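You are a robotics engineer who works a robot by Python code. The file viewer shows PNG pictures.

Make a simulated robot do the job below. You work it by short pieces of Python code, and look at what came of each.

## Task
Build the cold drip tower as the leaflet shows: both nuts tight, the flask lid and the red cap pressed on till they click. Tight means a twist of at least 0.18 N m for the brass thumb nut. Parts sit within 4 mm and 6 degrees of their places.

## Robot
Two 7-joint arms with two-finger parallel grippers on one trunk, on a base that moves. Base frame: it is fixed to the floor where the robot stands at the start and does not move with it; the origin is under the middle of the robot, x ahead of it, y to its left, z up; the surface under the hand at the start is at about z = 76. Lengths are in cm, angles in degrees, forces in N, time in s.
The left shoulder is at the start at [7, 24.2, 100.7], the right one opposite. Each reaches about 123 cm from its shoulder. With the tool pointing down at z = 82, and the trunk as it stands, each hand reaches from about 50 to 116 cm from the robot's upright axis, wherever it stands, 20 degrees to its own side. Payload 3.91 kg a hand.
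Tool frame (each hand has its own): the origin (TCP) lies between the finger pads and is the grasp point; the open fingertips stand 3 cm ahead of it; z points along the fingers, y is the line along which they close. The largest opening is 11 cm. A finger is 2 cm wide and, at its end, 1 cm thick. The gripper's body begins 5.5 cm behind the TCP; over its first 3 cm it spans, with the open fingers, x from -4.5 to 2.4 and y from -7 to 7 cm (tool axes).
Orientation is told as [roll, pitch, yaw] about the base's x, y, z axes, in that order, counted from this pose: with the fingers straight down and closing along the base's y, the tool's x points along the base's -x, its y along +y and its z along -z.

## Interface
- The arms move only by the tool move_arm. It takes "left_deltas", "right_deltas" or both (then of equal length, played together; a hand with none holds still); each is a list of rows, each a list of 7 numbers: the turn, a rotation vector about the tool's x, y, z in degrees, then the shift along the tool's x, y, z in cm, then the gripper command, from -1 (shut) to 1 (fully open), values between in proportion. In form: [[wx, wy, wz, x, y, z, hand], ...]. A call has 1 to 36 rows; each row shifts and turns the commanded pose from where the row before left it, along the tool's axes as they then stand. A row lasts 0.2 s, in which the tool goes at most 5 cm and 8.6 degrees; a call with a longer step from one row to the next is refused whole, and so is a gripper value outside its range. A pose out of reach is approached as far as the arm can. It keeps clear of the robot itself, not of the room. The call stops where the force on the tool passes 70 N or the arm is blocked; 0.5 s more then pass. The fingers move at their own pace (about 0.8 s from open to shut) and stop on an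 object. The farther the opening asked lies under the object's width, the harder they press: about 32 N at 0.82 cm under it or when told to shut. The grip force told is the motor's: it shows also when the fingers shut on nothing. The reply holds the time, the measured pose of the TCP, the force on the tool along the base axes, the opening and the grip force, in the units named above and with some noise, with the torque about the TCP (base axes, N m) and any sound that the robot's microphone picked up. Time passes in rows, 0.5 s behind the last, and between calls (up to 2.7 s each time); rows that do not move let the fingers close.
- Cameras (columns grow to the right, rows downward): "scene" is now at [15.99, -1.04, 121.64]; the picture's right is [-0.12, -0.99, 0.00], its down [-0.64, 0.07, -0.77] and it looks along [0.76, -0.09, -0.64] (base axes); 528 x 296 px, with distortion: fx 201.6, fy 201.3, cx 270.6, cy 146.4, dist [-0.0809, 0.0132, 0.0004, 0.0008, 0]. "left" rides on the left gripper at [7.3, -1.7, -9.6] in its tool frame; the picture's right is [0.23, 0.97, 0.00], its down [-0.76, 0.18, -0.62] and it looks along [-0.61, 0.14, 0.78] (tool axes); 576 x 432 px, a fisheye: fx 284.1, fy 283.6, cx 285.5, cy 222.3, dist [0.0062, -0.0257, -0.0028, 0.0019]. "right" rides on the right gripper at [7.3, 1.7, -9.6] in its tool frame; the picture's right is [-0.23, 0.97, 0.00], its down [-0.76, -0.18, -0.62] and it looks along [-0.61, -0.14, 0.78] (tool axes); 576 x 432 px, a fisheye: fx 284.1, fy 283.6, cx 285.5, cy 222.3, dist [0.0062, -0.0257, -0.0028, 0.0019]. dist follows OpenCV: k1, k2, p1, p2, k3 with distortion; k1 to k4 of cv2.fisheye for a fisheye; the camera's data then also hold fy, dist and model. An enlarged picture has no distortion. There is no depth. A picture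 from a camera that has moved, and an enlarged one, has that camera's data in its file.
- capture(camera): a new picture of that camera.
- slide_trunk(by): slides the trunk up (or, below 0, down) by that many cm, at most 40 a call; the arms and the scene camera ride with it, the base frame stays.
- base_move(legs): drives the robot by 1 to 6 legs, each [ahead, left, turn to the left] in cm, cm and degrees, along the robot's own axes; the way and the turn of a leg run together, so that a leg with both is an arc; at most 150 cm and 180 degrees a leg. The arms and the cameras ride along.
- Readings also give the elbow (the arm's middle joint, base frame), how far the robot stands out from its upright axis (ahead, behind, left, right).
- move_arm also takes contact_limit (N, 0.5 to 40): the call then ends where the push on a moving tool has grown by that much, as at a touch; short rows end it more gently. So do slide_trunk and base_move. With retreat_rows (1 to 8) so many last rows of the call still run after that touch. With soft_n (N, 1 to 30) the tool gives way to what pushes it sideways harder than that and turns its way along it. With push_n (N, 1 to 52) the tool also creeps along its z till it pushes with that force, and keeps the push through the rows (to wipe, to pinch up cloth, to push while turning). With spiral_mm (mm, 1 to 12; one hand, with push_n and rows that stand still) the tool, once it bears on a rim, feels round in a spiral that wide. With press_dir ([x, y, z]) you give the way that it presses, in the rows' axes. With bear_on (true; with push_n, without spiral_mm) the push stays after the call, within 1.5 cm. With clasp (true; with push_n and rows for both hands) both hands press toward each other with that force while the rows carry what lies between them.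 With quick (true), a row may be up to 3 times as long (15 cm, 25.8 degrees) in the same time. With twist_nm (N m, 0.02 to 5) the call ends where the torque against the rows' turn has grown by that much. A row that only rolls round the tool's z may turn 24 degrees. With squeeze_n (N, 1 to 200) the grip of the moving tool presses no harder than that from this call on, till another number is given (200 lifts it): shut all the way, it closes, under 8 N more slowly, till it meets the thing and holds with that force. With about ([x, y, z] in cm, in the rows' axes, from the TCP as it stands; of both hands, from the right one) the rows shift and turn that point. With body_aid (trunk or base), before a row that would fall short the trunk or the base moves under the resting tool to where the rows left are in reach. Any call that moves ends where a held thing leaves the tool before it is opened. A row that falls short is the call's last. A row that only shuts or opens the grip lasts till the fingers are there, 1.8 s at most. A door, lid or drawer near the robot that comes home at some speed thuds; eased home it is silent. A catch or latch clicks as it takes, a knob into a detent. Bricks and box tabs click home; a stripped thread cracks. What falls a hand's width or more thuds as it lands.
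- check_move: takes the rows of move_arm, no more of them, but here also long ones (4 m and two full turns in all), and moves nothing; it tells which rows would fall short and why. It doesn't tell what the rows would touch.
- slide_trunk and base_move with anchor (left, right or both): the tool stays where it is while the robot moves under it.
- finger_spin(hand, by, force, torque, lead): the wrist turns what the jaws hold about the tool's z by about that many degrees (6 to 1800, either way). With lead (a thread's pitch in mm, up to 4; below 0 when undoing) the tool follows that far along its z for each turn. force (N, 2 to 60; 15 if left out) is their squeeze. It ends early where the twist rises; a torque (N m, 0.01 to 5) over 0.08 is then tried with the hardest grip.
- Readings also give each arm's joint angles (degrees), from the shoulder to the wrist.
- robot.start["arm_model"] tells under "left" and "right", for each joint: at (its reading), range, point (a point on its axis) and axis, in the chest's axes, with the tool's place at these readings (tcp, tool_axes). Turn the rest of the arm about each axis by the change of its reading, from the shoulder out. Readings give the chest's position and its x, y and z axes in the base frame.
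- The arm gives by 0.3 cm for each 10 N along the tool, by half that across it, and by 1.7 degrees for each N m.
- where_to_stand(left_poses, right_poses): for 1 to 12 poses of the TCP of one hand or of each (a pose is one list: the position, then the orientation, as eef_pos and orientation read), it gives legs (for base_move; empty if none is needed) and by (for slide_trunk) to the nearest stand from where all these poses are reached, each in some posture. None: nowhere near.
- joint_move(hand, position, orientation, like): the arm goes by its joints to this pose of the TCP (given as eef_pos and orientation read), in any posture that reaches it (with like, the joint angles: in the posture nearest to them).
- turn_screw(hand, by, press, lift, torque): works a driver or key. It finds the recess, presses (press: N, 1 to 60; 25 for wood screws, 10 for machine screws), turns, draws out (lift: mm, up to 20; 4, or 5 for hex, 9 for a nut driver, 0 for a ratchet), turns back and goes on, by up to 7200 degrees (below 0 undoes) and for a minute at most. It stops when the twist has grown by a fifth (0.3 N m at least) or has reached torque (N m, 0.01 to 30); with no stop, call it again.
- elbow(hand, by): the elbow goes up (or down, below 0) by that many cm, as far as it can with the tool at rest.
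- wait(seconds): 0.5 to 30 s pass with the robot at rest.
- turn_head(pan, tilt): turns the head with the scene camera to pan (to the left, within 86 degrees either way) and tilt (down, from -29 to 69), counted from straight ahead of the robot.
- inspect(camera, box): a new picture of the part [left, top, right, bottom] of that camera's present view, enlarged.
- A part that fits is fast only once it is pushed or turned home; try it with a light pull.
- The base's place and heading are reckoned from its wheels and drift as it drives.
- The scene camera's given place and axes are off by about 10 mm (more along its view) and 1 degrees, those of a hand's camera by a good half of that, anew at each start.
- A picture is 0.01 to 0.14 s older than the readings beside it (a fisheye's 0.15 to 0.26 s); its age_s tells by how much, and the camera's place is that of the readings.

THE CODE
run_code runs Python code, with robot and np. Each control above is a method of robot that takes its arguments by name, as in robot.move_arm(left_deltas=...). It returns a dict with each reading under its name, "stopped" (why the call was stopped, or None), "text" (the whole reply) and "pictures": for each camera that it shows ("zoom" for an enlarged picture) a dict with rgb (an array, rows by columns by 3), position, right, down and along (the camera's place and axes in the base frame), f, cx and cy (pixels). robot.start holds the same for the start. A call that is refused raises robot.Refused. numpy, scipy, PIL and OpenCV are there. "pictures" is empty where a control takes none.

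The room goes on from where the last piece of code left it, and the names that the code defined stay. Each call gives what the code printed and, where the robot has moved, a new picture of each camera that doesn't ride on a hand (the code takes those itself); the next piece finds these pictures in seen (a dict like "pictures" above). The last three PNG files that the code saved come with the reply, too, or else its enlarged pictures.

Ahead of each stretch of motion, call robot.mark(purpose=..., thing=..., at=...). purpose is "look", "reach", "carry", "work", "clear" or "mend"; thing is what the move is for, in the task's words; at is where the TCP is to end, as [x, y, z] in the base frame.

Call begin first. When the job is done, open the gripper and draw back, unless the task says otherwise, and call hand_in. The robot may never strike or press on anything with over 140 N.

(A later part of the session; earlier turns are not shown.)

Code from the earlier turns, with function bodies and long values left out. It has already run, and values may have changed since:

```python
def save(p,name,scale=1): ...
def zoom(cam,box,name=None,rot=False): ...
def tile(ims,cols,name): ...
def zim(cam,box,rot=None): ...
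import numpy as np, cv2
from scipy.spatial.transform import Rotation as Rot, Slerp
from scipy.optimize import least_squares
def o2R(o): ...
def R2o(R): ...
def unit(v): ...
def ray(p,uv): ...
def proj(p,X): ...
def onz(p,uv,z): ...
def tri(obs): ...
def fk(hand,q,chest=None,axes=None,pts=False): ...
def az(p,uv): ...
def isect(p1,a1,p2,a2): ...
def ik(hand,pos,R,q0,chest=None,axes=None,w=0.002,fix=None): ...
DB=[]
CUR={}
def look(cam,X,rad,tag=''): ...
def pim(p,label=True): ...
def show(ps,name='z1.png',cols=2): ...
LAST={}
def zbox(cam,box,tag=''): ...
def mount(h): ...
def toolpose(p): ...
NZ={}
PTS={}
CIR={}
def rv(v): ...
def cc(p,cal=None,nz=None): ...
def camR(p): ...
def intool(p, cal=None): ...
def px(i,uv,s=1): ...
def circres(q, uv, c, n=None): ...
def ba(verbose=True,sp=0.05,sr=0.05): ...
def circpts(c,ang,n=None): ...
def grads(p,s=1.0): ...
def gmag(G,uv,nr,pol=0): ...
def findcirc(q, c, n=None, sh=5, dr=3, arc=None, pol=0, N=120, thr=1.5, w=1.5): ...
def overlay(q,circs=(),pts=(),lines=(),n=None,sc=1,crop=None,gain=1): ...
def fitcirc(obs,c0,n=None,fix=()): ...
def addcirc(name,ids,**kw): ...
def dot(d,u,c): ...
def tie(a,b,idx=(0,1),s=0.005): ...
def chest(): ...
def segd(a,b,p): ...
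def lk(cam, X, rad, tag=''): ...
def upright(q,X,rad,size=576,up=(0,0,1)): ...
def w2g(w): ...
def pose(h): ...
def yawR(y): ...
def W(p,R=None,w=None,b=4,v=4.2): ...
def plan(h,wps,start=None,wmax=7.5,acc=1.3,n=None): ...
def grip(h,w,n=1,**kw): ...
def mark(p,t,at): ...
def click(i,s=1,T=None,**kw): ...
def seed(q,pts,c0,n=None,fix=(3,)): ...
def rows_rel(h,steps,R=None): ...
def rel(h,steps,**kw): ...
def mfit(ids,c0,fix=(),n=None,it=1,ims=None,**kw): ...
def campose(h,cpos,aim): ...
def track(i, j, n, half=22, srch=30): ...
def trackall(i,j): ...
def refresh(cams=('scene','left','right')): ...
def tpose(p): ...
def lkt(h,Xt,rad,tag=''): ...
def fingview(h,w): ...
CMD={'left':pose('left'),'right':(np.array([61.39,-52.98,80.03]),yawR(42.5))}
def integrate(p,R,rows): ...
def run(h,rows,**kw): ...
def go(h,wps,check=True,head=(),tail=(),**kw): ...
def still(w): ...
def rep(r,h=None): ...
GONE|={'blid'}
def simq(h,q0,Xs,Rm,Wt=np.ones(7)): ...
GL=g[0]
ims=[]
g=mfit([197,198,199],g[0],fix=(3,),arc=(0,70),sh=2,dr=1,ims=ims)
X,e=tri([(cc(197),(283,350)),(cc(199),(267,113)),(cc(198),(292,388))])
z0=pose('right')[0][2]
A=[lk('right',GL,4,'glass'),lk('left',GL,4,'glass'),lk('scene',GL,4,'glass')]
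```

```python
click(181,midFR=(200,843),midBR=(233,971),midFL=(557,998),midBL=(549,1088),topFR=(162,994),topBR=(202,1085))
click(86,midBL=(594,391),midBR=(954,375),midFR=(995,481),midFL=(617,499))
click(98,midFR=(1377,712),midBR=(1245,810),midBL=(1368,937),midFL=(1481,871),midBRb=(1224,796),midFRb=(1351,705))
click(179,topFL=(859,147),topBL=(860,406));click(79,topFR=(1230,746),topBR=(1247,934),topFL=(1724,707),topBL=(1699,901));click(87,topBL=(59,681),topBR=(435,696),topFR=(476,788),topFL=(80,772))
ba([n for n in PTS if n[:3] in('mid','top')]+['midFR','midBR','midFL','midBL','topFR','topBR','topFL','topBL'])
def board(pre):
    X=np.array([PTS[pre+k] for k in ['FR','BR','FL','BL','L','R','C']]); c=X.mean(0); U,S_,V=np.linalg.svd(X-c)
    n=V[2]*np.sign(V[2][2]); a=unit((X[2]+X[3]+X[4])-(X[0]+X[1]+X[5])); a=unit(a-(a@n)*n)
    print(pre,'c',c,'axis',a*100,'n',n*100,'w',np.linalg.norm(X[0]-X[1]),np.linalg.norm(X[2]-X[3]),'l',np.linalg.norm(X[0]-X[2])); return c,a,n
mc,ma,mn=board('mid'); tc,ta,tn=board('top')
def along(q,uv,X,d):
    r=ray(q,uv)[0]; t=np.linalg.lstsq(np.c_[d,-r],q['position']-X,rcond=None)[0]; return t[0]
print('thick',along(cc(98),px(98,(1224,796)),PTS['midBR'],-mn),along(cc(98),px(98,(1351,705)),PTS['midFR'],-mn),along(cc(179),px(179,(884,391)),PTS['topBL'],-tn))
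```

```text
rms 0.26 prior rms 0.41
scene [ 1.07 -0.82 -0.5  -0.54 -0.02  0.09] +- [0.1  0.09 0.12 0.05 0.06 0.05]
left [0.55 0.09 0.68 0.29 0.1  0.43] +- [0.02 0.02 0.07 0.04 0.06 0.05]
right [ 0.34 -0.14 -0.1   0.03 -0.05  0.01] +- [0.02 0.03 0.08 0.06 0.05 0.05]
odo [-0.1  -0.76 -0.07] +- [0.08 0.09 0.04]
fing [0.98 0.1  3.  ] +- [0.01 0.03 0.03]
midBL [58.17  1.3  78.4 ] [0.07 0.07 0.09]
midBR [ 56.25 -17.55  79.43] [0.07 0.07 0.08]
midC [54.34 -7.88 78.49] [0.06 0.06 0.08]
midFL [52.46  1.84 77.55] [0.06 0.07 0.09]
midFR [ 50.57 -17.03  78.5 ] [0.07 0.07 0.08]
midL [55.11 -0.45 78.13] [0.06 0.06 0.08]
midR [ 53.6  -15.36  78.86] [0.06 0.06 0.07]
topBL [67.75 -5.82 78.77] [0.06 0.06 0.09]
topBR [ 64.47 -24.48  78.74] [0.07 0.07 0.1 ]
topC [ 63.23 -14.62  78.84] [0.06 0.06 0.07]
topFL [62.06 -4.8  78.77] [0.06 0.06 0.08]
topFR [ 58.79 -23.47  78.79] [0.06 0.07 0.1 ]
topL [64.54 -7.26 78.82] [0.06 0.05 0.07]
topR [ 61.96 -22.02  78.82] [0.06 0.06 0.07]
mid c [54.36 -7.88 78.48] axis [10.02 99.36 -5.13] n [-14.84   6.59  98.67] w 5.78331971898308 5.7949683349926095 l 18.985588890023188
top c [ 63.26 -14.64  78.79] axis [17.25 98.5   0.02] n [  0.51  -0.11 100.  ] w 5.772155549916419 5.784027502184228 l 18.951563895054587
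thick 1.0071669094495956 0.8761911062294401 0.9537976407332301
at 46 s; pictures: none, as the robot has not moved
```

```python
def frame(x,z): z=unit(z); x=unit(np.array(x)-(np.array(x)@z)*z); return np.stack([x,np.cross(z,x),z],1)
Rg=frame(-ma,-mn); pg=mc-2.0*ma+2.2*mn; print(pg,R2o(Rg))
p,R=pose('right'); CMD['right']=(p,yawR(27.5))
mark('clear','brown lid',[p[0],p[1],106])
r=grip('right',7.3)
mark('reach','light shelf',pg)
go('right',[W([p[0],p[1],107],b=(3,4),v=3.6),W([56,-2,105],yawR(55),b=(5,6)),W(pg+8*mn,Rg,b=3),W(pg+0.9*mn,v=2.2)])
refresh()
A=[CUR['right'],lk('right',PTS['midC'],3,'midC'),lk('right',PTS['midR'],2,'midR'),lk('right',PTS['midL'],3,'midL'),lk('left',GL,4,'glass'),lk('scene',mc,5,'mid')]
show(A,cols=3)
```

```text
[53.83 -9.72 80.75] [-8.87  2.94 84.24]
t 46.5 stopped: None
right pos [58.91, 15.27, 88.51] ori [-1.1, 0.0, 27.5] F [-1.1, -2.2, 15.3] M [-0.55, -0.23, -0.05] w 7.33 gf 0.9 q [63.8, 46.7, -78.8, 125.7, 69.8, -94.4, 48.8] elb [42.99, -31.99, 106.04]
  * left_mean force: [-0.18, -0.03, -0.23]
  * right_mean force: [-0.71, -2.03, 16.29]
t 51.3 stopped: None
right pos [53.81, -9.53, 80.78] ori [-8.8, 2.9, 84.2] F [-0.1, 0.0, -0.5] M [0.01, -0.04, -0.03] w 7.25 gf 0.1 q [55.6, 75.4, -82.9, 130.0, 56.2, -74.3, -25.0] elb [21.32, -46.64, 113.58]
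19 rows; at [53.74 -9.56 80.76] [-8.82  2.85 84.29] err [ 0.04  0.09 -0.88] [0.1  0.04 0.05]
at 51 s; pictures: scene, z1.png
```

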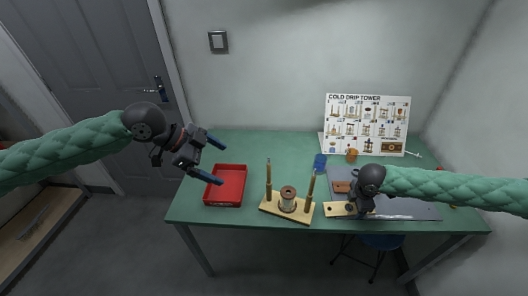

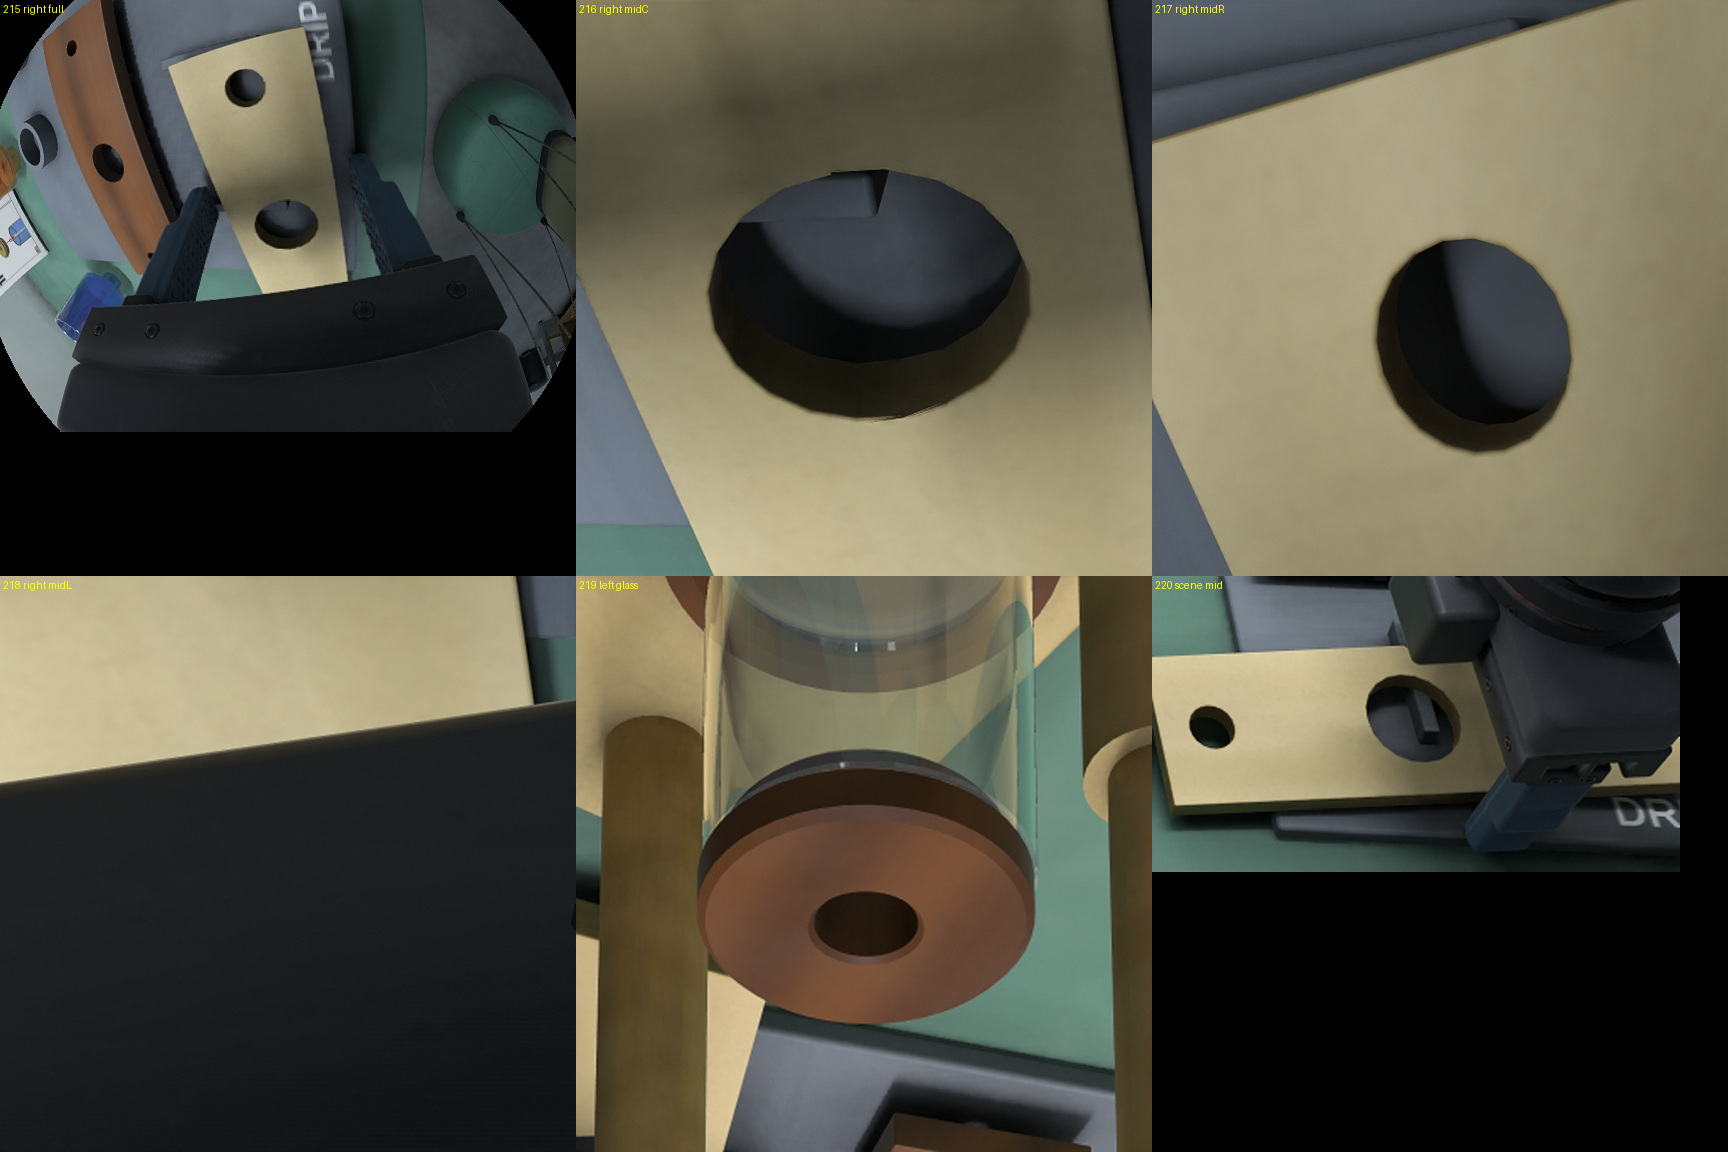

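```python
def pose(h):
    p,R=toolpose(dict(robot.capture(camera=h)['pictures'][h],cam=h))
    p2=np.array(LAST[h+'_eef_pos']); R2=o2R(LAST[h+'_orientation'])
    return (p+p2)/2,Rot.from_matrix([R,R2]).mean().as_matrix()
CMD['right']=pose('right')
ims=[]
q=intool(216); hc=seed(q,[(133,290),(454,290),(290,170),(292,420)],[-2,0,2.2,1.7],fix=(2,)); print(hc)
q=intool(217); hr=seed(q,[(225,330),(419,355),(315,238),(328,452)],[5.5,0,2.2,.85],fix=(2,)); print(hr)
click(216,midC=proj(intool(216),hc[:3])[0]); click(217,midR=proj(intool(217),hr[:3])[0])
z1=lk('right',PTS['midFR'],1.5,'FR');z2=lk('right',PTS['midBR'],1.5,'BR');z3=lk('right',PTS['topC'],2.5,'topC');z4=lk('right',PTS['topR'],2,'topR')
show([overlay(cc(z),pts=[proj(cc(z),[PTS[k] for k in ['midFR','midBR','topC','topR']])]) for z in (z1,z2,z3,z4)])
```

```text
[-2.05 -0.09  2.2   1.71]
[ 5.48 -0.08  2.2   0.83]
at 51 s; pictures: z1.png
```

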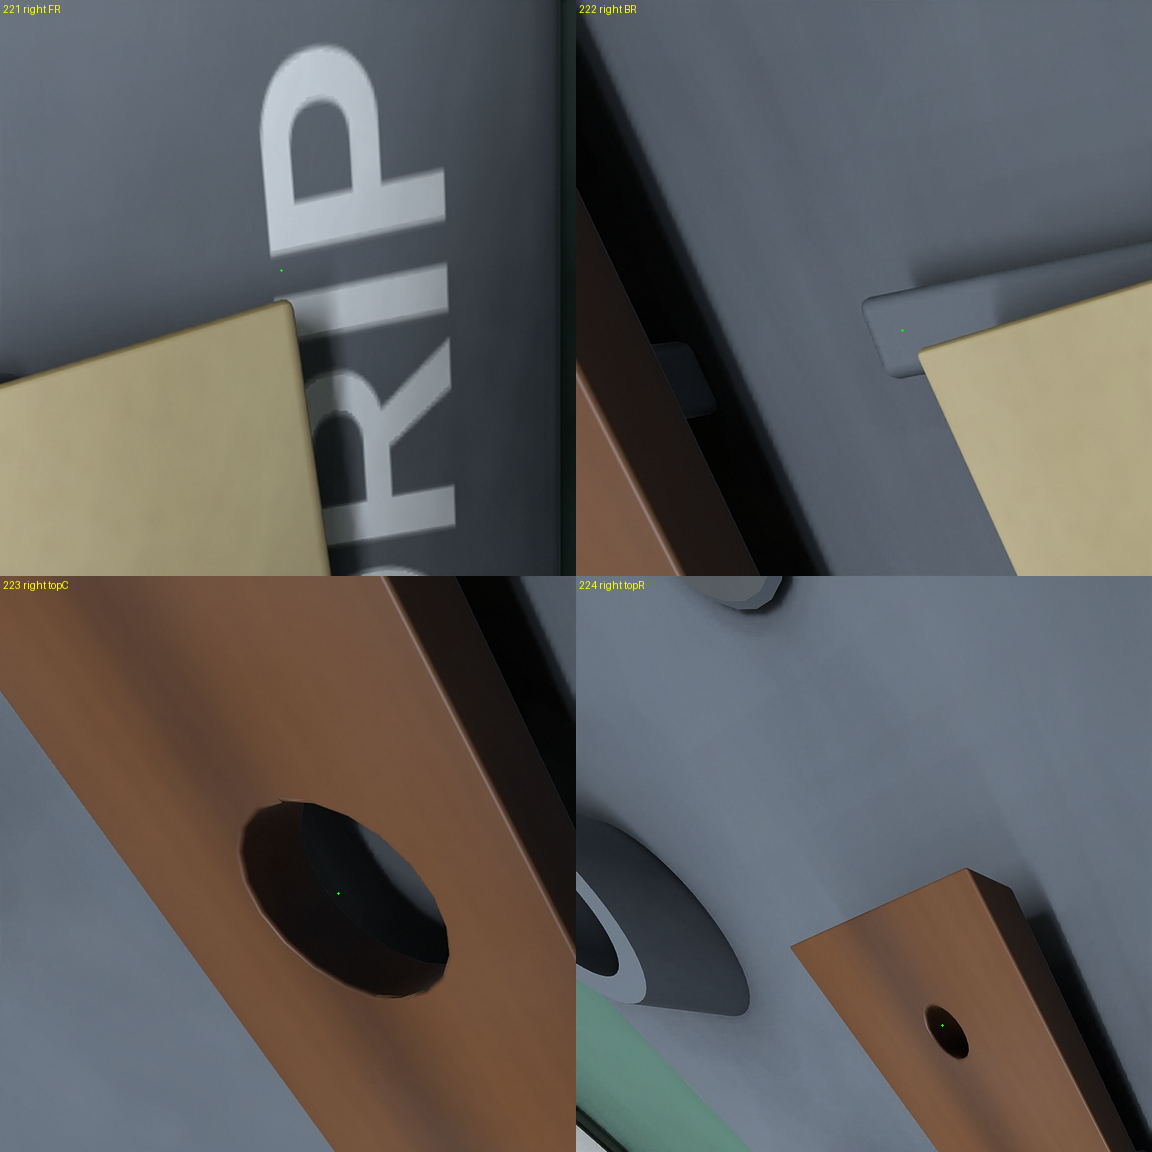

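```python
click(221,midFR=(290,299));click(222,midBR=(917,352));click(223,topC=(342,901));click(224,topR=(947,1032),topFR=(967,868),topBR=(790,946))
ba(['ringo','studL','studR','shL']); print(NZ[('right',CUR['right']['stop'])])
GONE|={n for n in PTS if n[:3]=='mid'}
r=run('right',[[0,0,0,0,-.085,0,w2g(6.8)],still(0)],squeeze_n=30)
C=CIR['ringo'][:2].copy(); U=unit(np.r_[(PTS['studR']-PTS['studL'])[:2],0]); RT=frame(U,[0,0,-1]); print(R2o(RT))
p=CMD['right'][0]; T=np.r_[C,105.1]+2.03*U
mark('carry','light shelf',[T[0],T[1],91.7])
go('right',[W(p+[0,-.3,4],b=2,v=2.5),W([54.5,-9.5,107.3],yawR(75),b=(5,6)),W(T+[0,0,2],RT,b=(3,1)),W(T,v=1.5)],tail=[still(0)])
refresh()
A=[lkt('right',[5.5,0,2.2],2,'midR'),lkt('right',[-2,0,2.2],3,'midC'),lk('left',PTS['studL']+[0,0,1],3,'studL'),lk('left',PTS['studR']+[0,0,1],3,'studR'),lk('scene',PTS['studL']+[0,0,1],3,'studL'),lk('scene',PTS['studR']+[0,0,1],3,'studR')]
show(A,cols=3)
```

```text
rms 0.26 prior rms 0.42
scene [ 1.04 -0.82 -0.51 -0.54 -0.01  0.1 ] +- [0.09 0.09 0.12 0.05 0.06 0.05]
left [0.55 0.09 0.67 0.29 0.09 0.43] +- [0.02 0.02 0.07 0.04 0.06 0.05]
right [ 0.34 -0.14 -0.11  0.04 -0.04  0.01] +- [0.02 0.03 0.08 0.06 0.05 0.05]
odo [-0.1  -0.74 -0.08] +- [0.08 0.09 0.04]
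fing [0.98 0.1  3.  ] +- [0.01 0.03 0.03]
studL [ 62.19  21.84 101.  ] [0.05 0.06 0.07]
studR [ 55.26   8.53 101.  ] [0.05 0.05 0.07]
ringo [58.73 15.18 78.82  3.7 ] [0.05 0.05 0.07 0.01]
shL [62.19 21.83 88.52  1.1 ] [0.05 0.06 0.07 0.  ]
[-0.04 -0.12 -0.03  0.02  0.03 -0.05]
t 52.6 stopped: None
right pos [53.89, -9.64, 80.7] ori [-9.1, 2.8, 84.2] F [1.1, -0.2, 1.8] M [0.01, -0.01, -0.01] w 5.75 gf 32.3 q [55.5, 75.5, -82.8, 130.0, 56.0, -74.0, -24.9] elb [21.21, -46.87, 113.57]
[ 0.    0.   62.49]
t 56.8 stopped: None
right pos [57.69, 13.35, 105.09] ori [0.0, 0.1, 62.8] F [0.2, 0.0, -1.4] M [0.01, -0.01, -0.04] w 5.75 gf 32.2 q [76.1, 49.3, -72.2, 130.4, 87.2, -101.3, 16.4] elb [43.86, -34.0, 115.14]
17 rows; at [ 57.72  13.38 105.12] [-0.04  0.18 62.82] err [-0.07 -0.    0.02] [-0.18  0.05  0.33]
at 57 s; pictures: scene, z1.png
```

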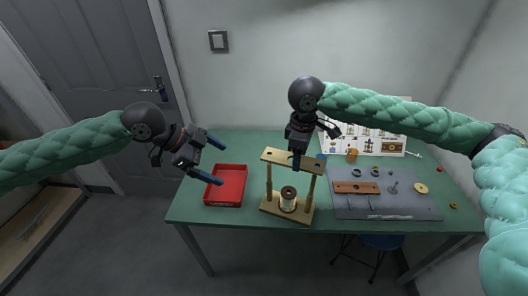

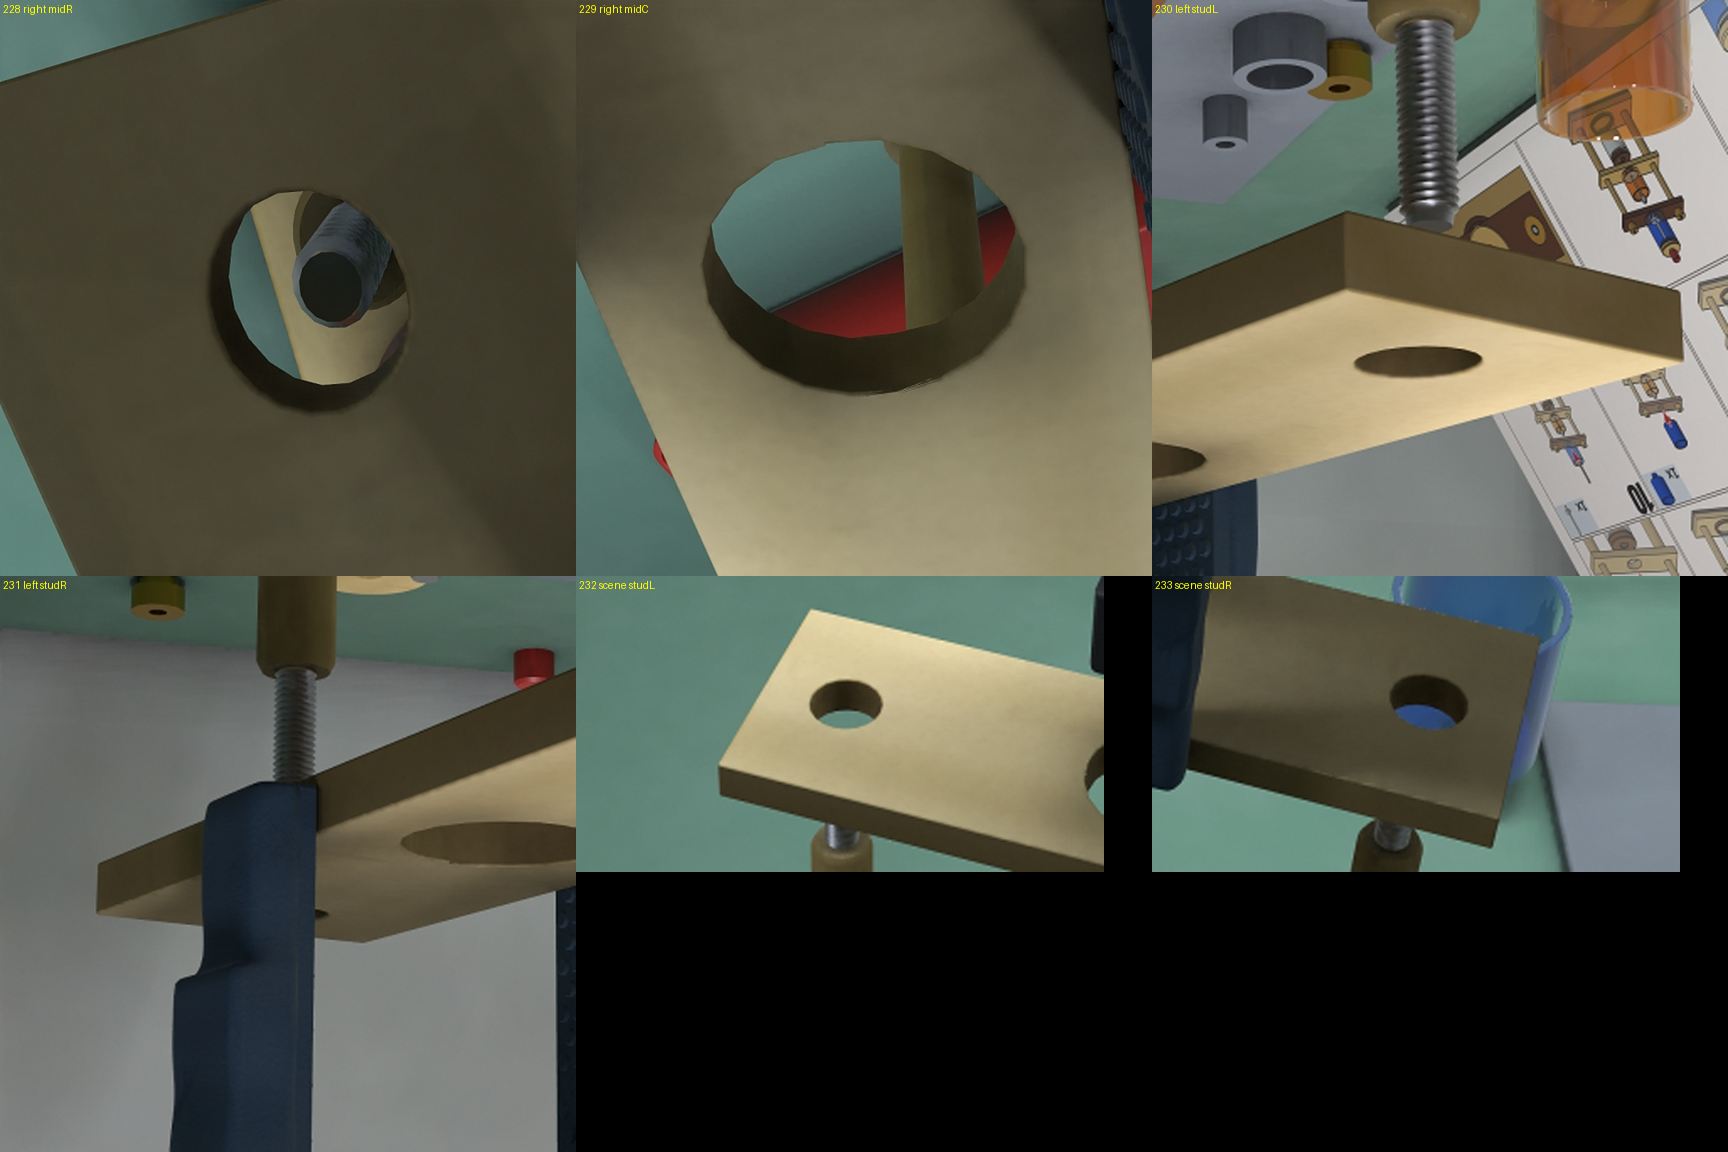

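```python
lib10=r'''
def autoreg(cam):
    # edge points of the tower's fixed circles in the present view
    ob=[]
    for n,rad,kw in [('ringb',4.5,dict(arc=(0,70),pol=1,sh=8,dr=0))]:
        z=lk(cam,CIR[n],rad,n)
        if z is None: continue
        uv=findcirc(cc(z),CIR[n],**kw)
        if len(uv)>15: ob.append((z['id'],'mc',CIR[n],uv))
    return ob
def local(obs,p0=None,R0_=None,sig=(2,2,2,3,3,3),sp=.1,sr=.06,extra=()):
    # obs: (id,'mp',X,uv) map point, (id,'mc',c,uv) map circle, (id,'op',X,uv) object point, (id,'oc',c,uv) object circle
    keys=sorted({(DB[o[0]]['cam'],DB[o[0]]['stop']) for o in obs}); n0={k:NZ.get(k,np.zeros(6)).copy() for k in keys}
    p0=np.zeros(3) if p0 is None else np.array(p0,float); R0_=np.eye(3) if R0_ is None else R0_; K=len(keys)
    def f(x,split=False):
        nz={k:n0[k]+x[6+6*i:12+6*i] for i,k in enumerate(keys)}; p=p0+x[:3]; R=rv(x[3:6])@R0_; out=[]; ex=x[6+6*K:]+np.array([e[0] for e in extra])
        for i,t,X,uv in obs:
            q=cc(i,None,nz); X=np.array(X(ex) if callable(X) else X,float); uv=np.array(uv,float)
            if t=='mp': out.append((proj(q,X)[0]-uv)/1.2)
            elif t=='op': out.append((proj(q,p+R@X)[0]-uv)/1.2)
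            elif t=='mc': out.append(circres(q,uv,X)/max(1,.6*np.sqrt(len(uv)/4)))
            elif t=='oc': out.append(circres(q,uv,np.r_[p+R@X[:3],X[3]],R[:,2])/max(1,.6*np.sqrt(len(uv)/4)))
            elif t in('mv','ov'):
                a,b=proj(q,[X,X+[0,0,1]] if t=='mv' else [p+R@X,p+R@(X+[0,0,1])]); d=unit(b-a); out.append(np.array([(uv-a)@[d[1],-d[0]]]))
        if split: return out
        return np.concatenate(out+[x[:6]/sig,x[6:6+6*K]/np.tile([sp]*3+[sr]*3,K),x[6+6*K:]/np.array([e[1] for e in extra])])
    s=least_squares(f,np.zeros(6+6*K+len(extra)),loss='soft_l1',f_scale=2); x=s.x
    sd=np.sqrt(np.diag(np.linalg.inv(s.jac.T@s.jac)))
    print(' res',[(o[0],o[1],round(float(np.linalg.norm(e)),1)) for o,e in zip(obs,f(x,True)) if np.linalg.norm(e)>1.8])
    for i,k in enumerate(keys): NZ[k]=n0[k]+x[6+6*i:12+6*i]; print(' ',k,x[6+6*i:12+6*i])
    if extra: print('  extra',x[6+6*K:]+np.array([e[0] for e in extra]),sd[6+6*K:])
    print('  obj',p0+x[:3],'rot',x[3:6],'sd',sd[:6]); return p0+x[:3],rv(x[3:6])@R0_
def t6(u,v): return np.array([u%576,v%576],float)
'''
exec(lib10)
ims=[]
pm,Rm_=tpose(CUR['right'])
q=intool(228); c=seed(q,[(208,290),(410,315),(300,190),(320,412)],[5.5,0,2.2,.85],fix=(2,)); uvR=findcirc(q,c,sh=2,dr=1,thr=.7)
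q=intool(229); c=seed(q,[(126,262),(450,262),(290,140),(290,395)],[-2,0,2.2,1.7],fix=(2,)); uvC=findcirc(q,c,sh=2,dr=1,thr=.7)
ob=autoreg('left')+autoreg('scene')
ob+=[(228,'mp',PTS['studR'],(330,286)),(228,'oc',lambda e:[7.5,0,0,e[0]],uvR),(229,'oc',lambda e:[0,0,0,e[1]],uvC)]
ob+=[(230,'mv',PTS['studL'],t6(1428,180)),(230,'mp',PTS['socket'],t6(1225,145)),(230,'mp',PTS['nut2'],t6(1339,88)),(231,'mp',PTS['nut1'],t6(158,612)),(231,'mv',PTS['studR'],t6(295,740))]
ob+=[(230,'op',[-7.5,0,0],t6(1418,362)),(230,'op',[-9.5,2.9,0],t6(1346,289)),(230,'op',[-9.5,-2.9,0],t6(1685,360)),(231,'op',[9.5,2.9,0],t6(95,913)),(231,'op',[9.5,-2.9,0],t6(364,943))]
ob+=[(232,'op',[-7.5,0,0],t6(846,704)),(232,'op',[-9.5,2.9,0],t6(718,765)),(232,'op',[-9.5,-2.9,0],t6(811,608)),(233,'op',[7.5,0,0],t6(1428,702)),(233,'op',[9.5,-2.9,0],t6(1540,637)),(232,'mv',PTS['studL'],t6(843,835)),(233,'mv',PTS['studR'],t6(1392,835))]
Ps,Rs=local(ob,np.r_[C,102.9],RT,extra=[(.84,.05),(1.7,.05)])
print('L err',Ps+Rs@[-7.5,0,0]-PTS['studL'],'R err',Ps+Rs@[7.5,0,0]-PTS['studR'])
pm,Rm_=tpose(CUR['right']); print('in tool',Rm_.T@(Ps-pm),np.degrees(Rot.from_matrix(Rm_.T@Rs).as_rotvec()))
```

```text
res [(228, 'oc', 2.3), (229, 'oc', 2.2)]
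  ('left', 19) [ 0.03 -0.02 -0.1   0.01  0.01  0.01]
  ('right', 19) [ 0.07 -0.03  0.07 -0.01 -0.02  0.04]
  ('scene', 19) [-0.05 -0.02 -0.12  0.01  0.01 -0.06]
  extra [0.83 1.7 ] [0. 0.]
  obj [ 58.55  15.1  102.86] rot [-0.16 -0.01  0.3 ] sd [0.01 0.01 0.03 0.09 0.15 0.05]
L err [-0.21 -0.06  1.85] R err [-0.14 -0.1   1.88]
in tool [-1.85  0.01  2.22] [ 0.   -0.12 -0.  ]
at 57 s; pictures: 362_zoom.png, 363_zoom.png
```

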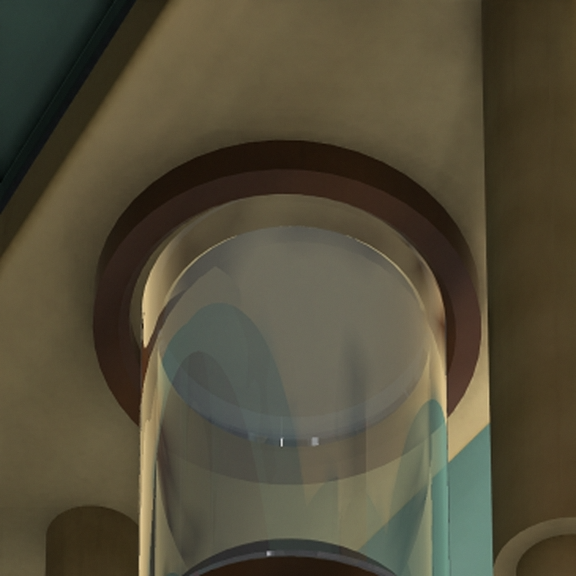

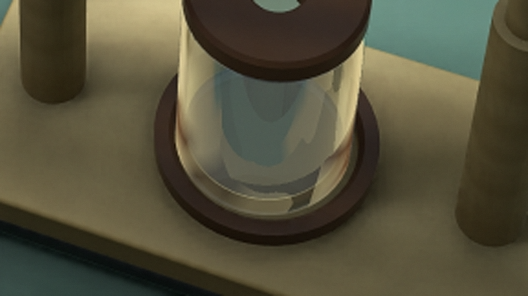

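```python
def xform(h,Ps,Rs,Pd,Rd):
    p,R=CMD[h]; D=Rd@Rs.T; return np.array(Pd)+D@(p-Ps),D@R
p,R=xform('right',Ps,Rs,np.r_[C,99.95],RT)
go('right',[W(p+[0,0,2.2],R,b=.3,v=1),W(p,v=1)],tail=[still(0)])
refresh()
A=[lkt('right',[5.6,0,2.2],1.5,'midR'),lkt('right',[-2,0,2.2],3,'midC'),lk('left',PTS['studL']+[0,0,-1],3,'studL'),lk('left',PTS['studR']+[0,0,-1],3,'studR'),lk('scene',PTS['studL']+[0,0,-1],3,'studL'),lk('scene',PTS['studR']+[0,0,-1],3,'studR')]
show(A,cols=3)
```

```text
t 58.0 stopped: None
right pos [58.01, 13.43, 102.14] ori [-0.1, 0.3, 62.4] F [-0.8, 0.4, -1.0] M [-0.06, 0.04, 0.0] w 5.75 gf 31.6 q [74.6, 49.5, -74.2, 130.0, 84.5, -99.5, 16.2] elb [43.38, -34.25, 114.12]
5 rows; at [ 58.01  13.47 102.16] [-0.03  0.25 62.34] err [ 0.06  0.01 -0.02] [-0.4   0.08  0.16]
at 58 s; pictures: scene, z1.png
```

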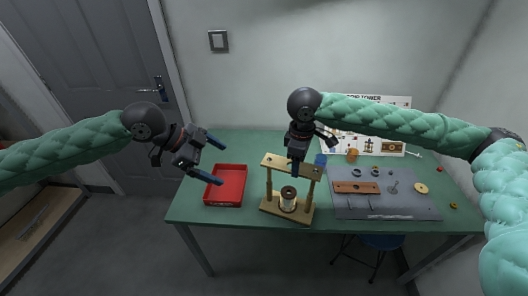

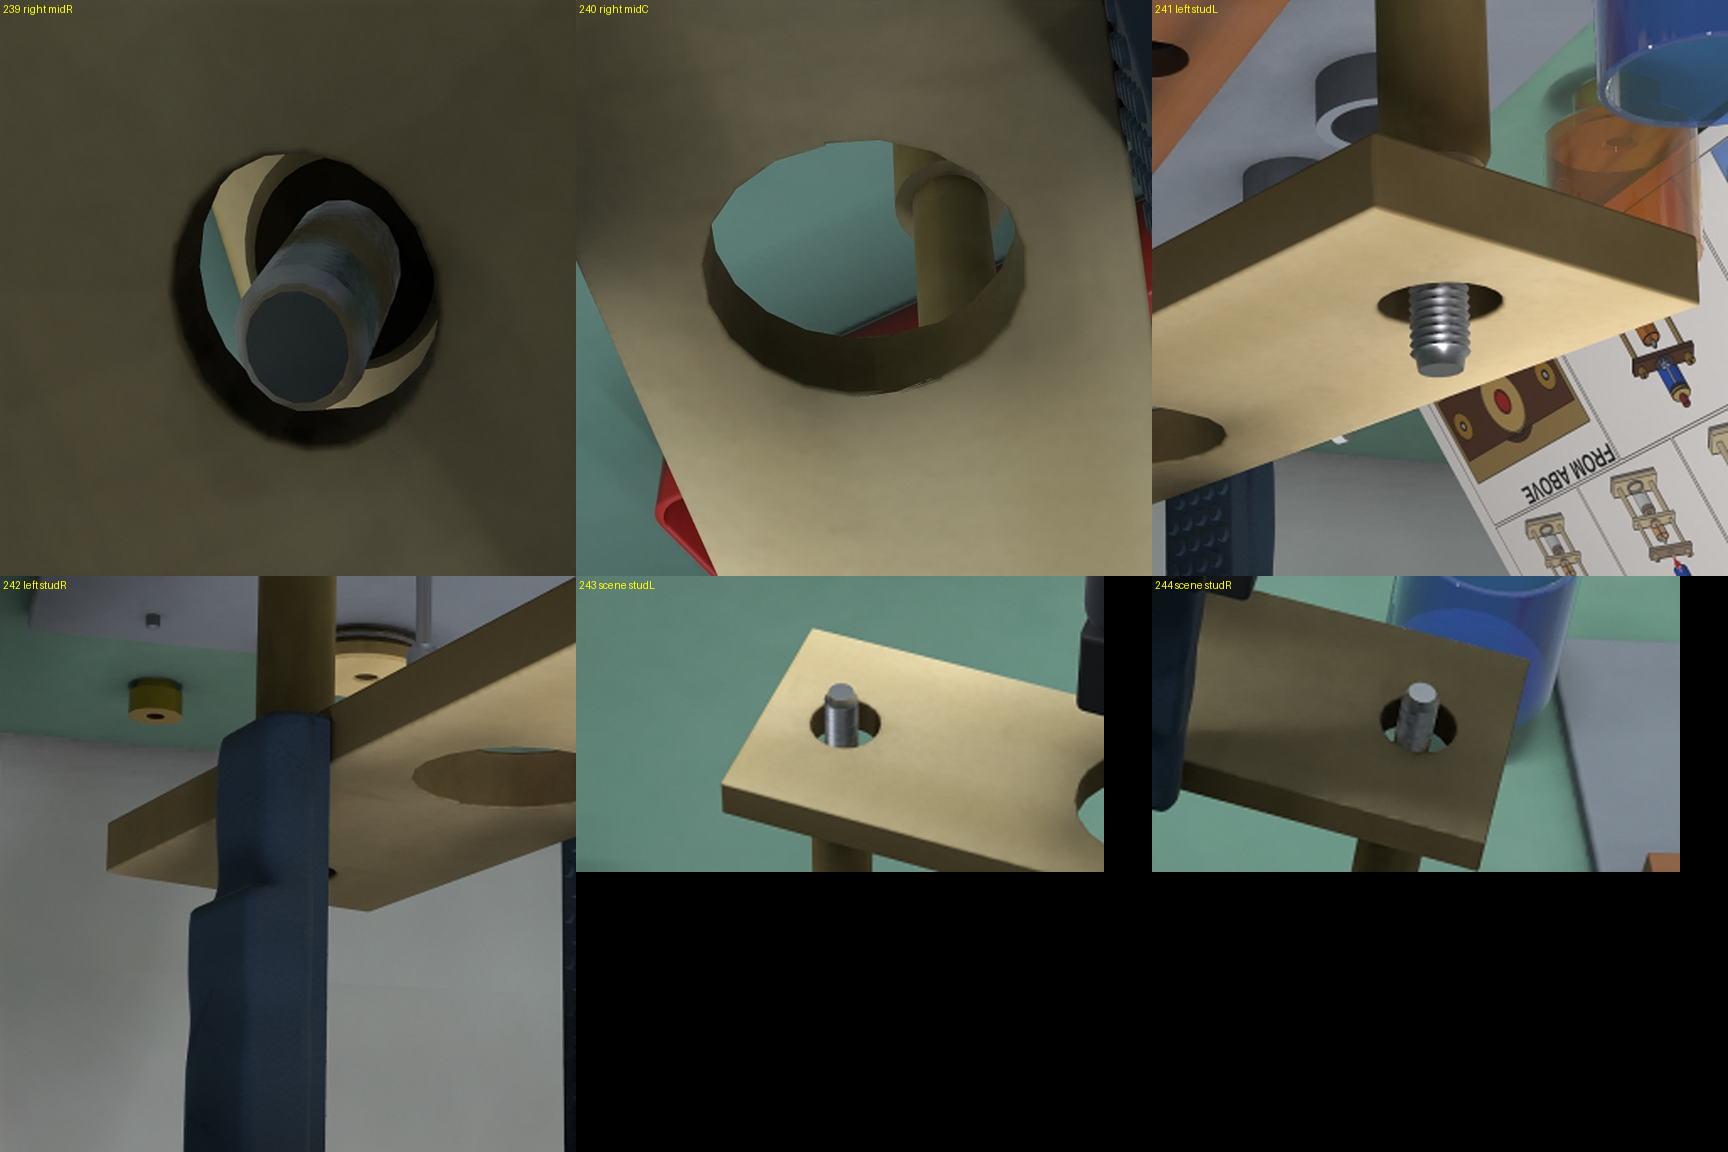

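```python
q=intool(239); c=seed(q,[(170,285),(440,318),(295,150),(320,449)],[5.6,0,2.2,.83],fix=(2,)); uvR=findcirc(q,c,sh=2,dr=1,thr=.7)
q=intool(240); c=seed(q,[(126,262),(450,262),(290,140),(290,395)],[-2,0,2.2,1.7],fix=(2,)); uvC=findcirc(q,c,sh=2,dr=1,thr=.7)
ob=[(239,'mp',PTS['studR'],(297,346)),(239,'oc',[7.5,0,0,.83],uvR),(240,'oc',[0,0,0,1.7],uvC)]
ob+=[(241,'mp',PTS['studL'],t6(1441,369)),(241,'mp',PTS['leafN'],t6(1463,426)),(242,'mp',PTS['nut1'],t6(156,716)),(242,'mv',PTS['studR'],t6(296,650))]
ob+=[(241,'op',[-7.5,0,0],t6(1440,303)),(241,'op',[-9.5,2.9,0],t6(1375,206)),(241,'op',[-9.5,-2.9,0],t6(1700,303)),(242,'op',[9.5,2.9,0],t6(106,871)),(242,'op',[9.5,-2.9,0],t6(370,912))]
ob+=[(243,'op',[-7.5,0,0],t6(845,723)),(243,'op',[-9.5,2.9,0],t6(721,783)),(243,'op',[-9.5,-2.9,0],t6(812,628)),(244,'op',[7.5,0,0],t6(1418,724)),(244,'op',[9.5,-2.9,0],t6(1529,660)),(243,'mp',PTS['studL'],t6(841,692)),(244,'mp',PTS['studR'],t6(1422,692))]
Ps,Rs=local(ob,np.r_[C,99.95],RT)
print('L err',Ps+Rs@[-7.5,0,0]-PTS['studL'],'R err',Ps+Rs@[7.5,0,0]-PTS['studR'])
```

```text
res [(239, 'oc', 7.1), (240, 'oc', 3.1), (241, 'mp', 2.2), (244, 'op', 2.2), (243, 'mp', 2.0), (244, 'mp', 3.0)]
  ('left', 20) [-0.01 -0.01 -0.08 -0.03 -0.01 -0.03]
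  ('right', 20) [-0.03 -0.02 -0.19 -0.14  0.04  0.  ]
  ('scene', 20) [ 0.01 -0.02 -0.07  0.02  0.01 -0.02]
  obj [ 58.76  15.11 100.05] rot [-0.37  0.11 -0.25] sd [0.01 0.01 0.02 0.1  0.17 0.06]
L err [ 0.06 -0.09 -0.99] R err [ 0.   -0.06 -0.9 ]
at 58 s; pictures: none, as the robot has not moved
```

```python
p,R=xform('right',Ps,Rs,np.r_[C,99.8],RT)
z0=pose('right')[0][2]; need=Ps[2]-0.97-CIR['shL'][2]; print('need',need)
rows,Xs,Rm=plan('right',[W(p,R,b=0,v=.25),W(p-[0,0,1],b=0,v=.3),W(p-[0,0,need-.25-.5],b=0,v=.5),W(p-[0,0,need+.4],v=.16)],start=CMD['right']); print(len(rows))
r=run('right',rows,contact_limit=7); print('down',z0-pose('right')[0][2])
refresh()
A=[CUR['right'],lk('left',CIR['shL'],3,'shL'),lk('left',CIR['shR'],4,'shR'),lk('left',PTS['studR'],4,'studR'),lk('scene',[*C,89],7,'shelf'),lk('scene',PTS['studR'],4,'studR')]
show(A,cols=3)
```

```text
need 10.562328076427647
30
t 63.9 stopped: stopped in row 27 (right hand): the force on the tool changed by as much as was asked; the commanded pose now lies on the row's line, as far along as the tool got
right pos [58.05, 13.6, 91.67] ori [0.0, -0.2, 62.4] F [-0.3, -2.0, 0.9] M [-0.18, 0.11, 0.04] w 5.75 gf 32.1 q [67.6, 49.8, -79.5, 128.3, 74.1, -93.2, 14.2] elb [41.84, -34.04, 109.06]
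down 10.488032522785915
at 64 s; pictures: scene, z1.png
```

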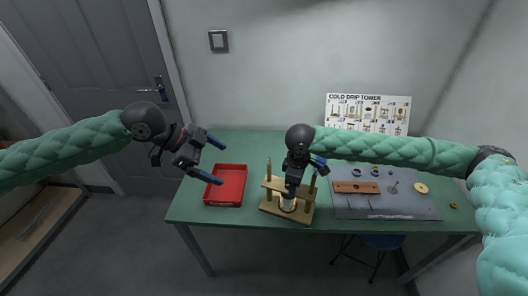

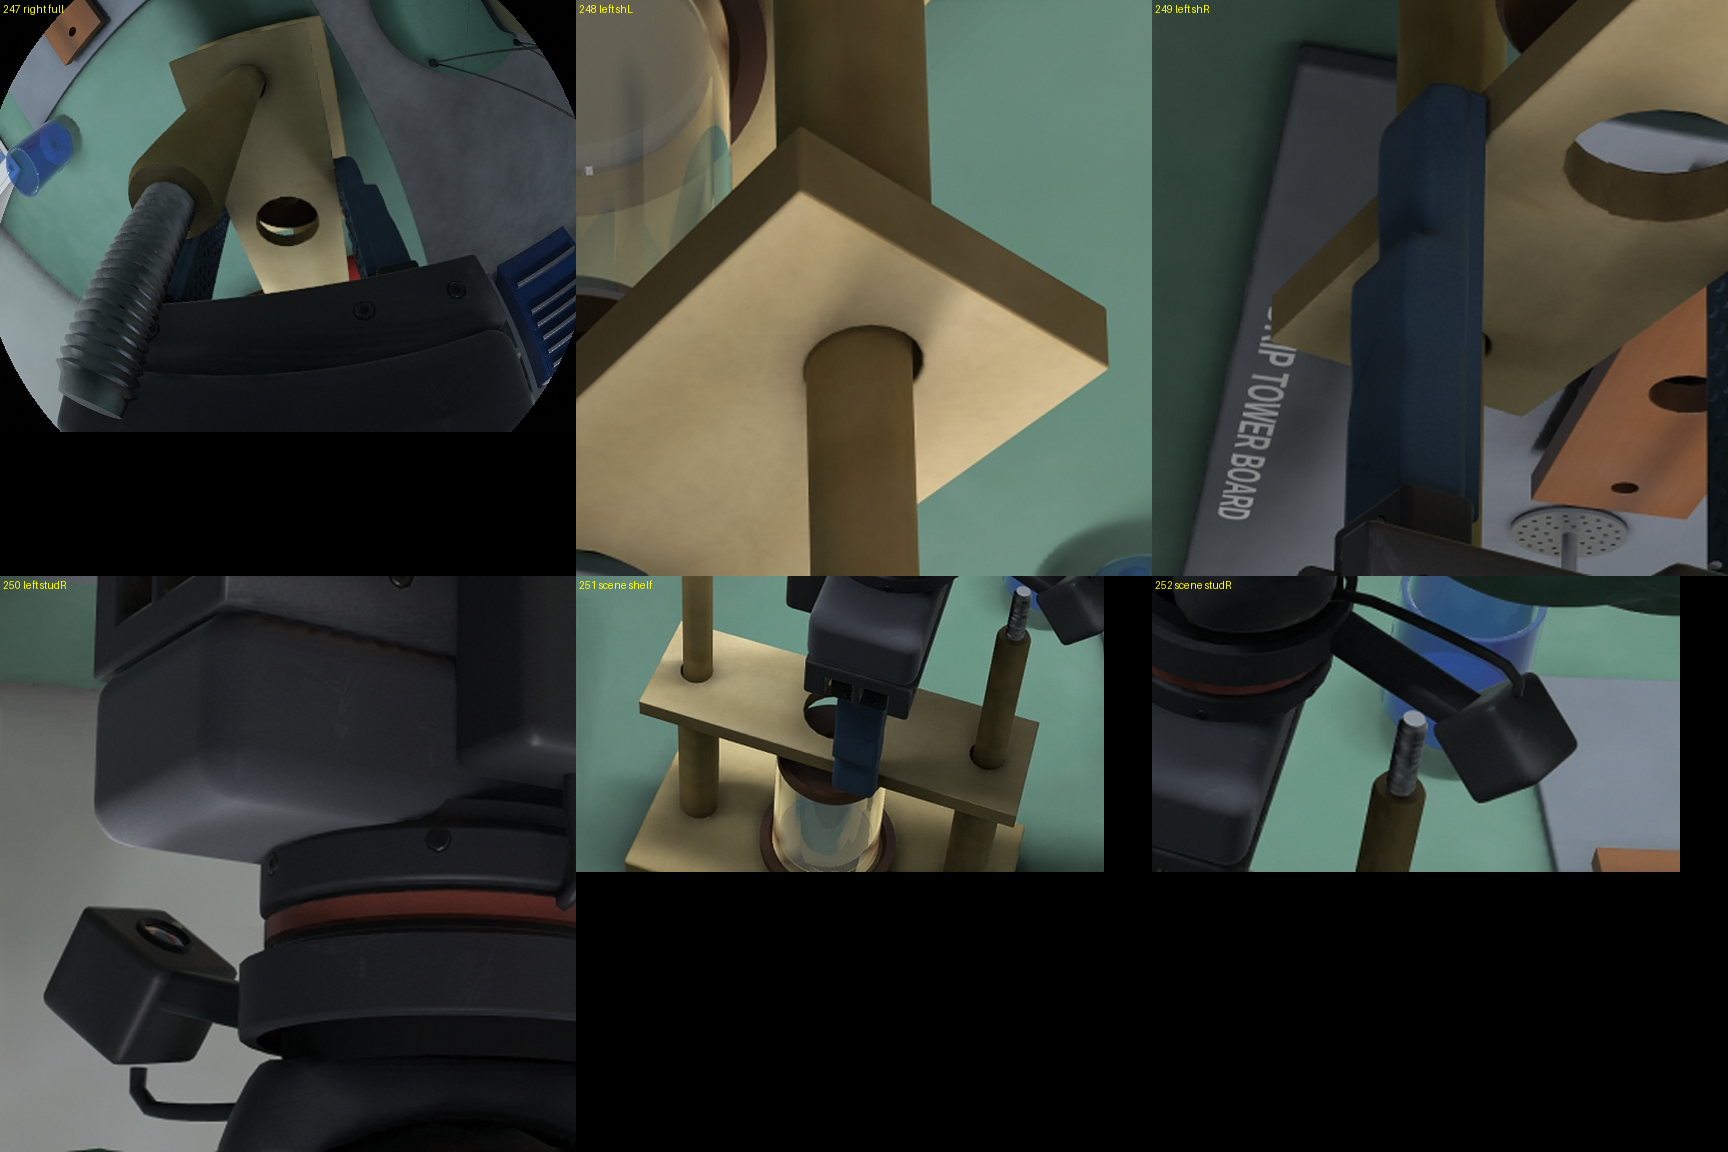

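```python
ims=[]
X,e=tri([(cc(184),t6(209,1479)),(cc(91),px(91,(411,1271))),(cc(40),t6(871,1082)),(cc(54),(252,224)),(cc(146),(445,203))]); print(X,e)
c=seed(cc(184),[t6(101,1440),t6(317,1520),t6(150,1410),t6(270,1548)],np.r_[X,2.5],fix=(2,)); print(c)
OR=mfit([184,91,27,21,54,52],np.r_[X,c[3]],sh=4,dr=2,ims=ims)
X,e=tri([(cc(183),t6(1338,902)),(cc(73),t6(1427,889)),(cc(70),t6(1356,314)),(cc(9),(262,93))]); print(X,e)
c=seed(cc(183),[t6(1186,865),t6(1491,940),t6(1265,794),t6(1400,1011)],np.r_[X,2.9],fix=(2,)); print(c)
BL=mfit([183,73,70,9,20,91],np.r_[X,c[3]],sh=4,dr=2,ims=ims)
show(ims,cols=4,name='z2.png')
v=upright(cc(184),OR[:3]-[0,0,3],5,700); v2=upright(cc(9),BL[:3]-[0,0,4],6,700)
show([overlay(v,[OR,OR-[0,0,4.5,0],np.r_[OR[:2],76.25,1.55]]),overlay(v2,[BL,BL-[0,0,6.5,0],np.r_[BL[:2],76.25,1.1]])])
```

```text
[ 80.75 -20.35  82.28] [0.136, 0.094, 0.127, 0.09, 0.22]
[ 81.05 -20.51  82.28   2.68]
  fit [ 80.88 -20.36  82.42   2.7 ] [0.42, 0.36, 0.97, 0.28, 0.55, 0.32] [72, 111, 48, 45, 114, 94]
[76.64 -2.9  84.33] [0.05, 0.058, 0.003, 0.037]
[76.73 -2.85 84.33  2.89]
  fit [76.75 -2.89 84.31  2.88] [0.5, 0.51, 0.38, 0.59, 0.31, 0.43] [107, 86, 107, 110, 45, 103]
at 64 s; pictures: z1.png
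```

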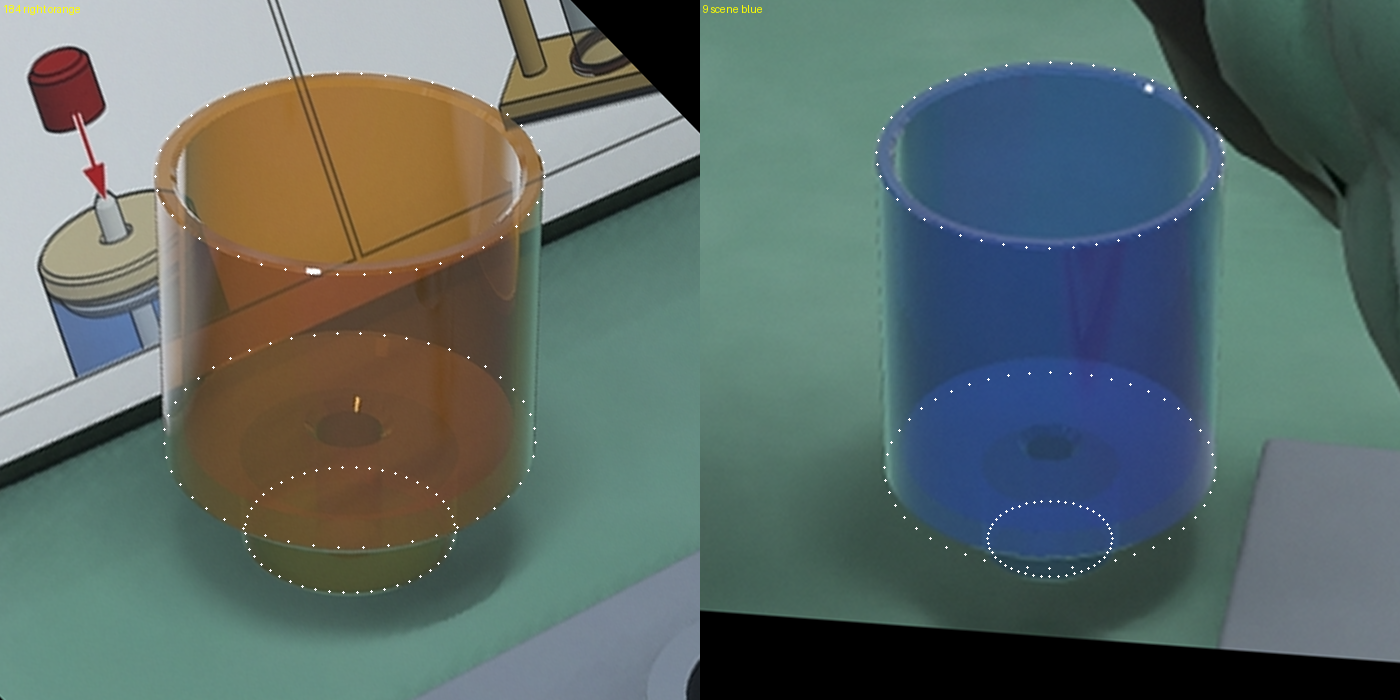

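```python
p,R=pose('right'); CMD['right']=(p,R)
mark('clear','light shelf',[p[0],p[1],106])
r=grip('right',7.4)
tgt=np.r_[OR[:2],OR[2]+0.55]
mark('reach','orange cup',tgt)
go('right',[W([p[0],p[1],107],b=(3,4),v=3.6),W([66,3,105],yawR(45),8,b=(5,8)),W(tgt+[-.3,.3,10],yawR(20),b=(6,4)),W(tgt,v=2.4)])
refresh()
ims=[]; z=lk('right',OR,3.6,'orange'); pm,Rm_=tpose(CUR['right'])
co=mfit([intool(z)],np.r_[Rm_.T@(OR[:3]-pm),OR[3]],fix=(3,),sh=14,dr=4,ims=ims)
show(ims+[lk('left',[*C,89],7,'shelf'),lk('scene',[*C,89],7,'shelf')],cols=3)
```

```text
t 64.5 stopped: None
right pos [58.06, 13.65, 91.64] ori [0.0, -0.1, 62.4] F [0.2, 0.8, 0.1] M [0.01, -0.03, 0.02] w 7.45 gf 0.1 q [67.6, 49.7, -79.5, 128.3, 74.1, -93.2, 14.3] elb [41.94, -34.18, 109.22]
  * left_mean force: [-0.01, 0.17, 0.07]
  * right_mean force: [-0.17, -0.73, 0.58]
t 69.7 stopped: None
right pos [80.89, -20.18, 82.78] ori [0.4, -0.3, 20.1] F [0.0, 1.2, -0.2] M [0.02, -0.01, 0.02] w 7.95 gf 0.0 q [63.9, 59.5, -75.0, 88.3, 77.3, -81.2, 7.6] elb [34.68, -40.12, 110.51]
21 rows; at [ 80.91 -20.25  82.85] [ 0.41 -0.32 20.1 ] err [ 0.02  0.11 -0.13] [ 0.5  -0.16  0.1 ]
  fit [-0.02 -0.02  0.4   2.7 ] [0.45] [94]
at 70 s; pictures: scene, z1.png
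```

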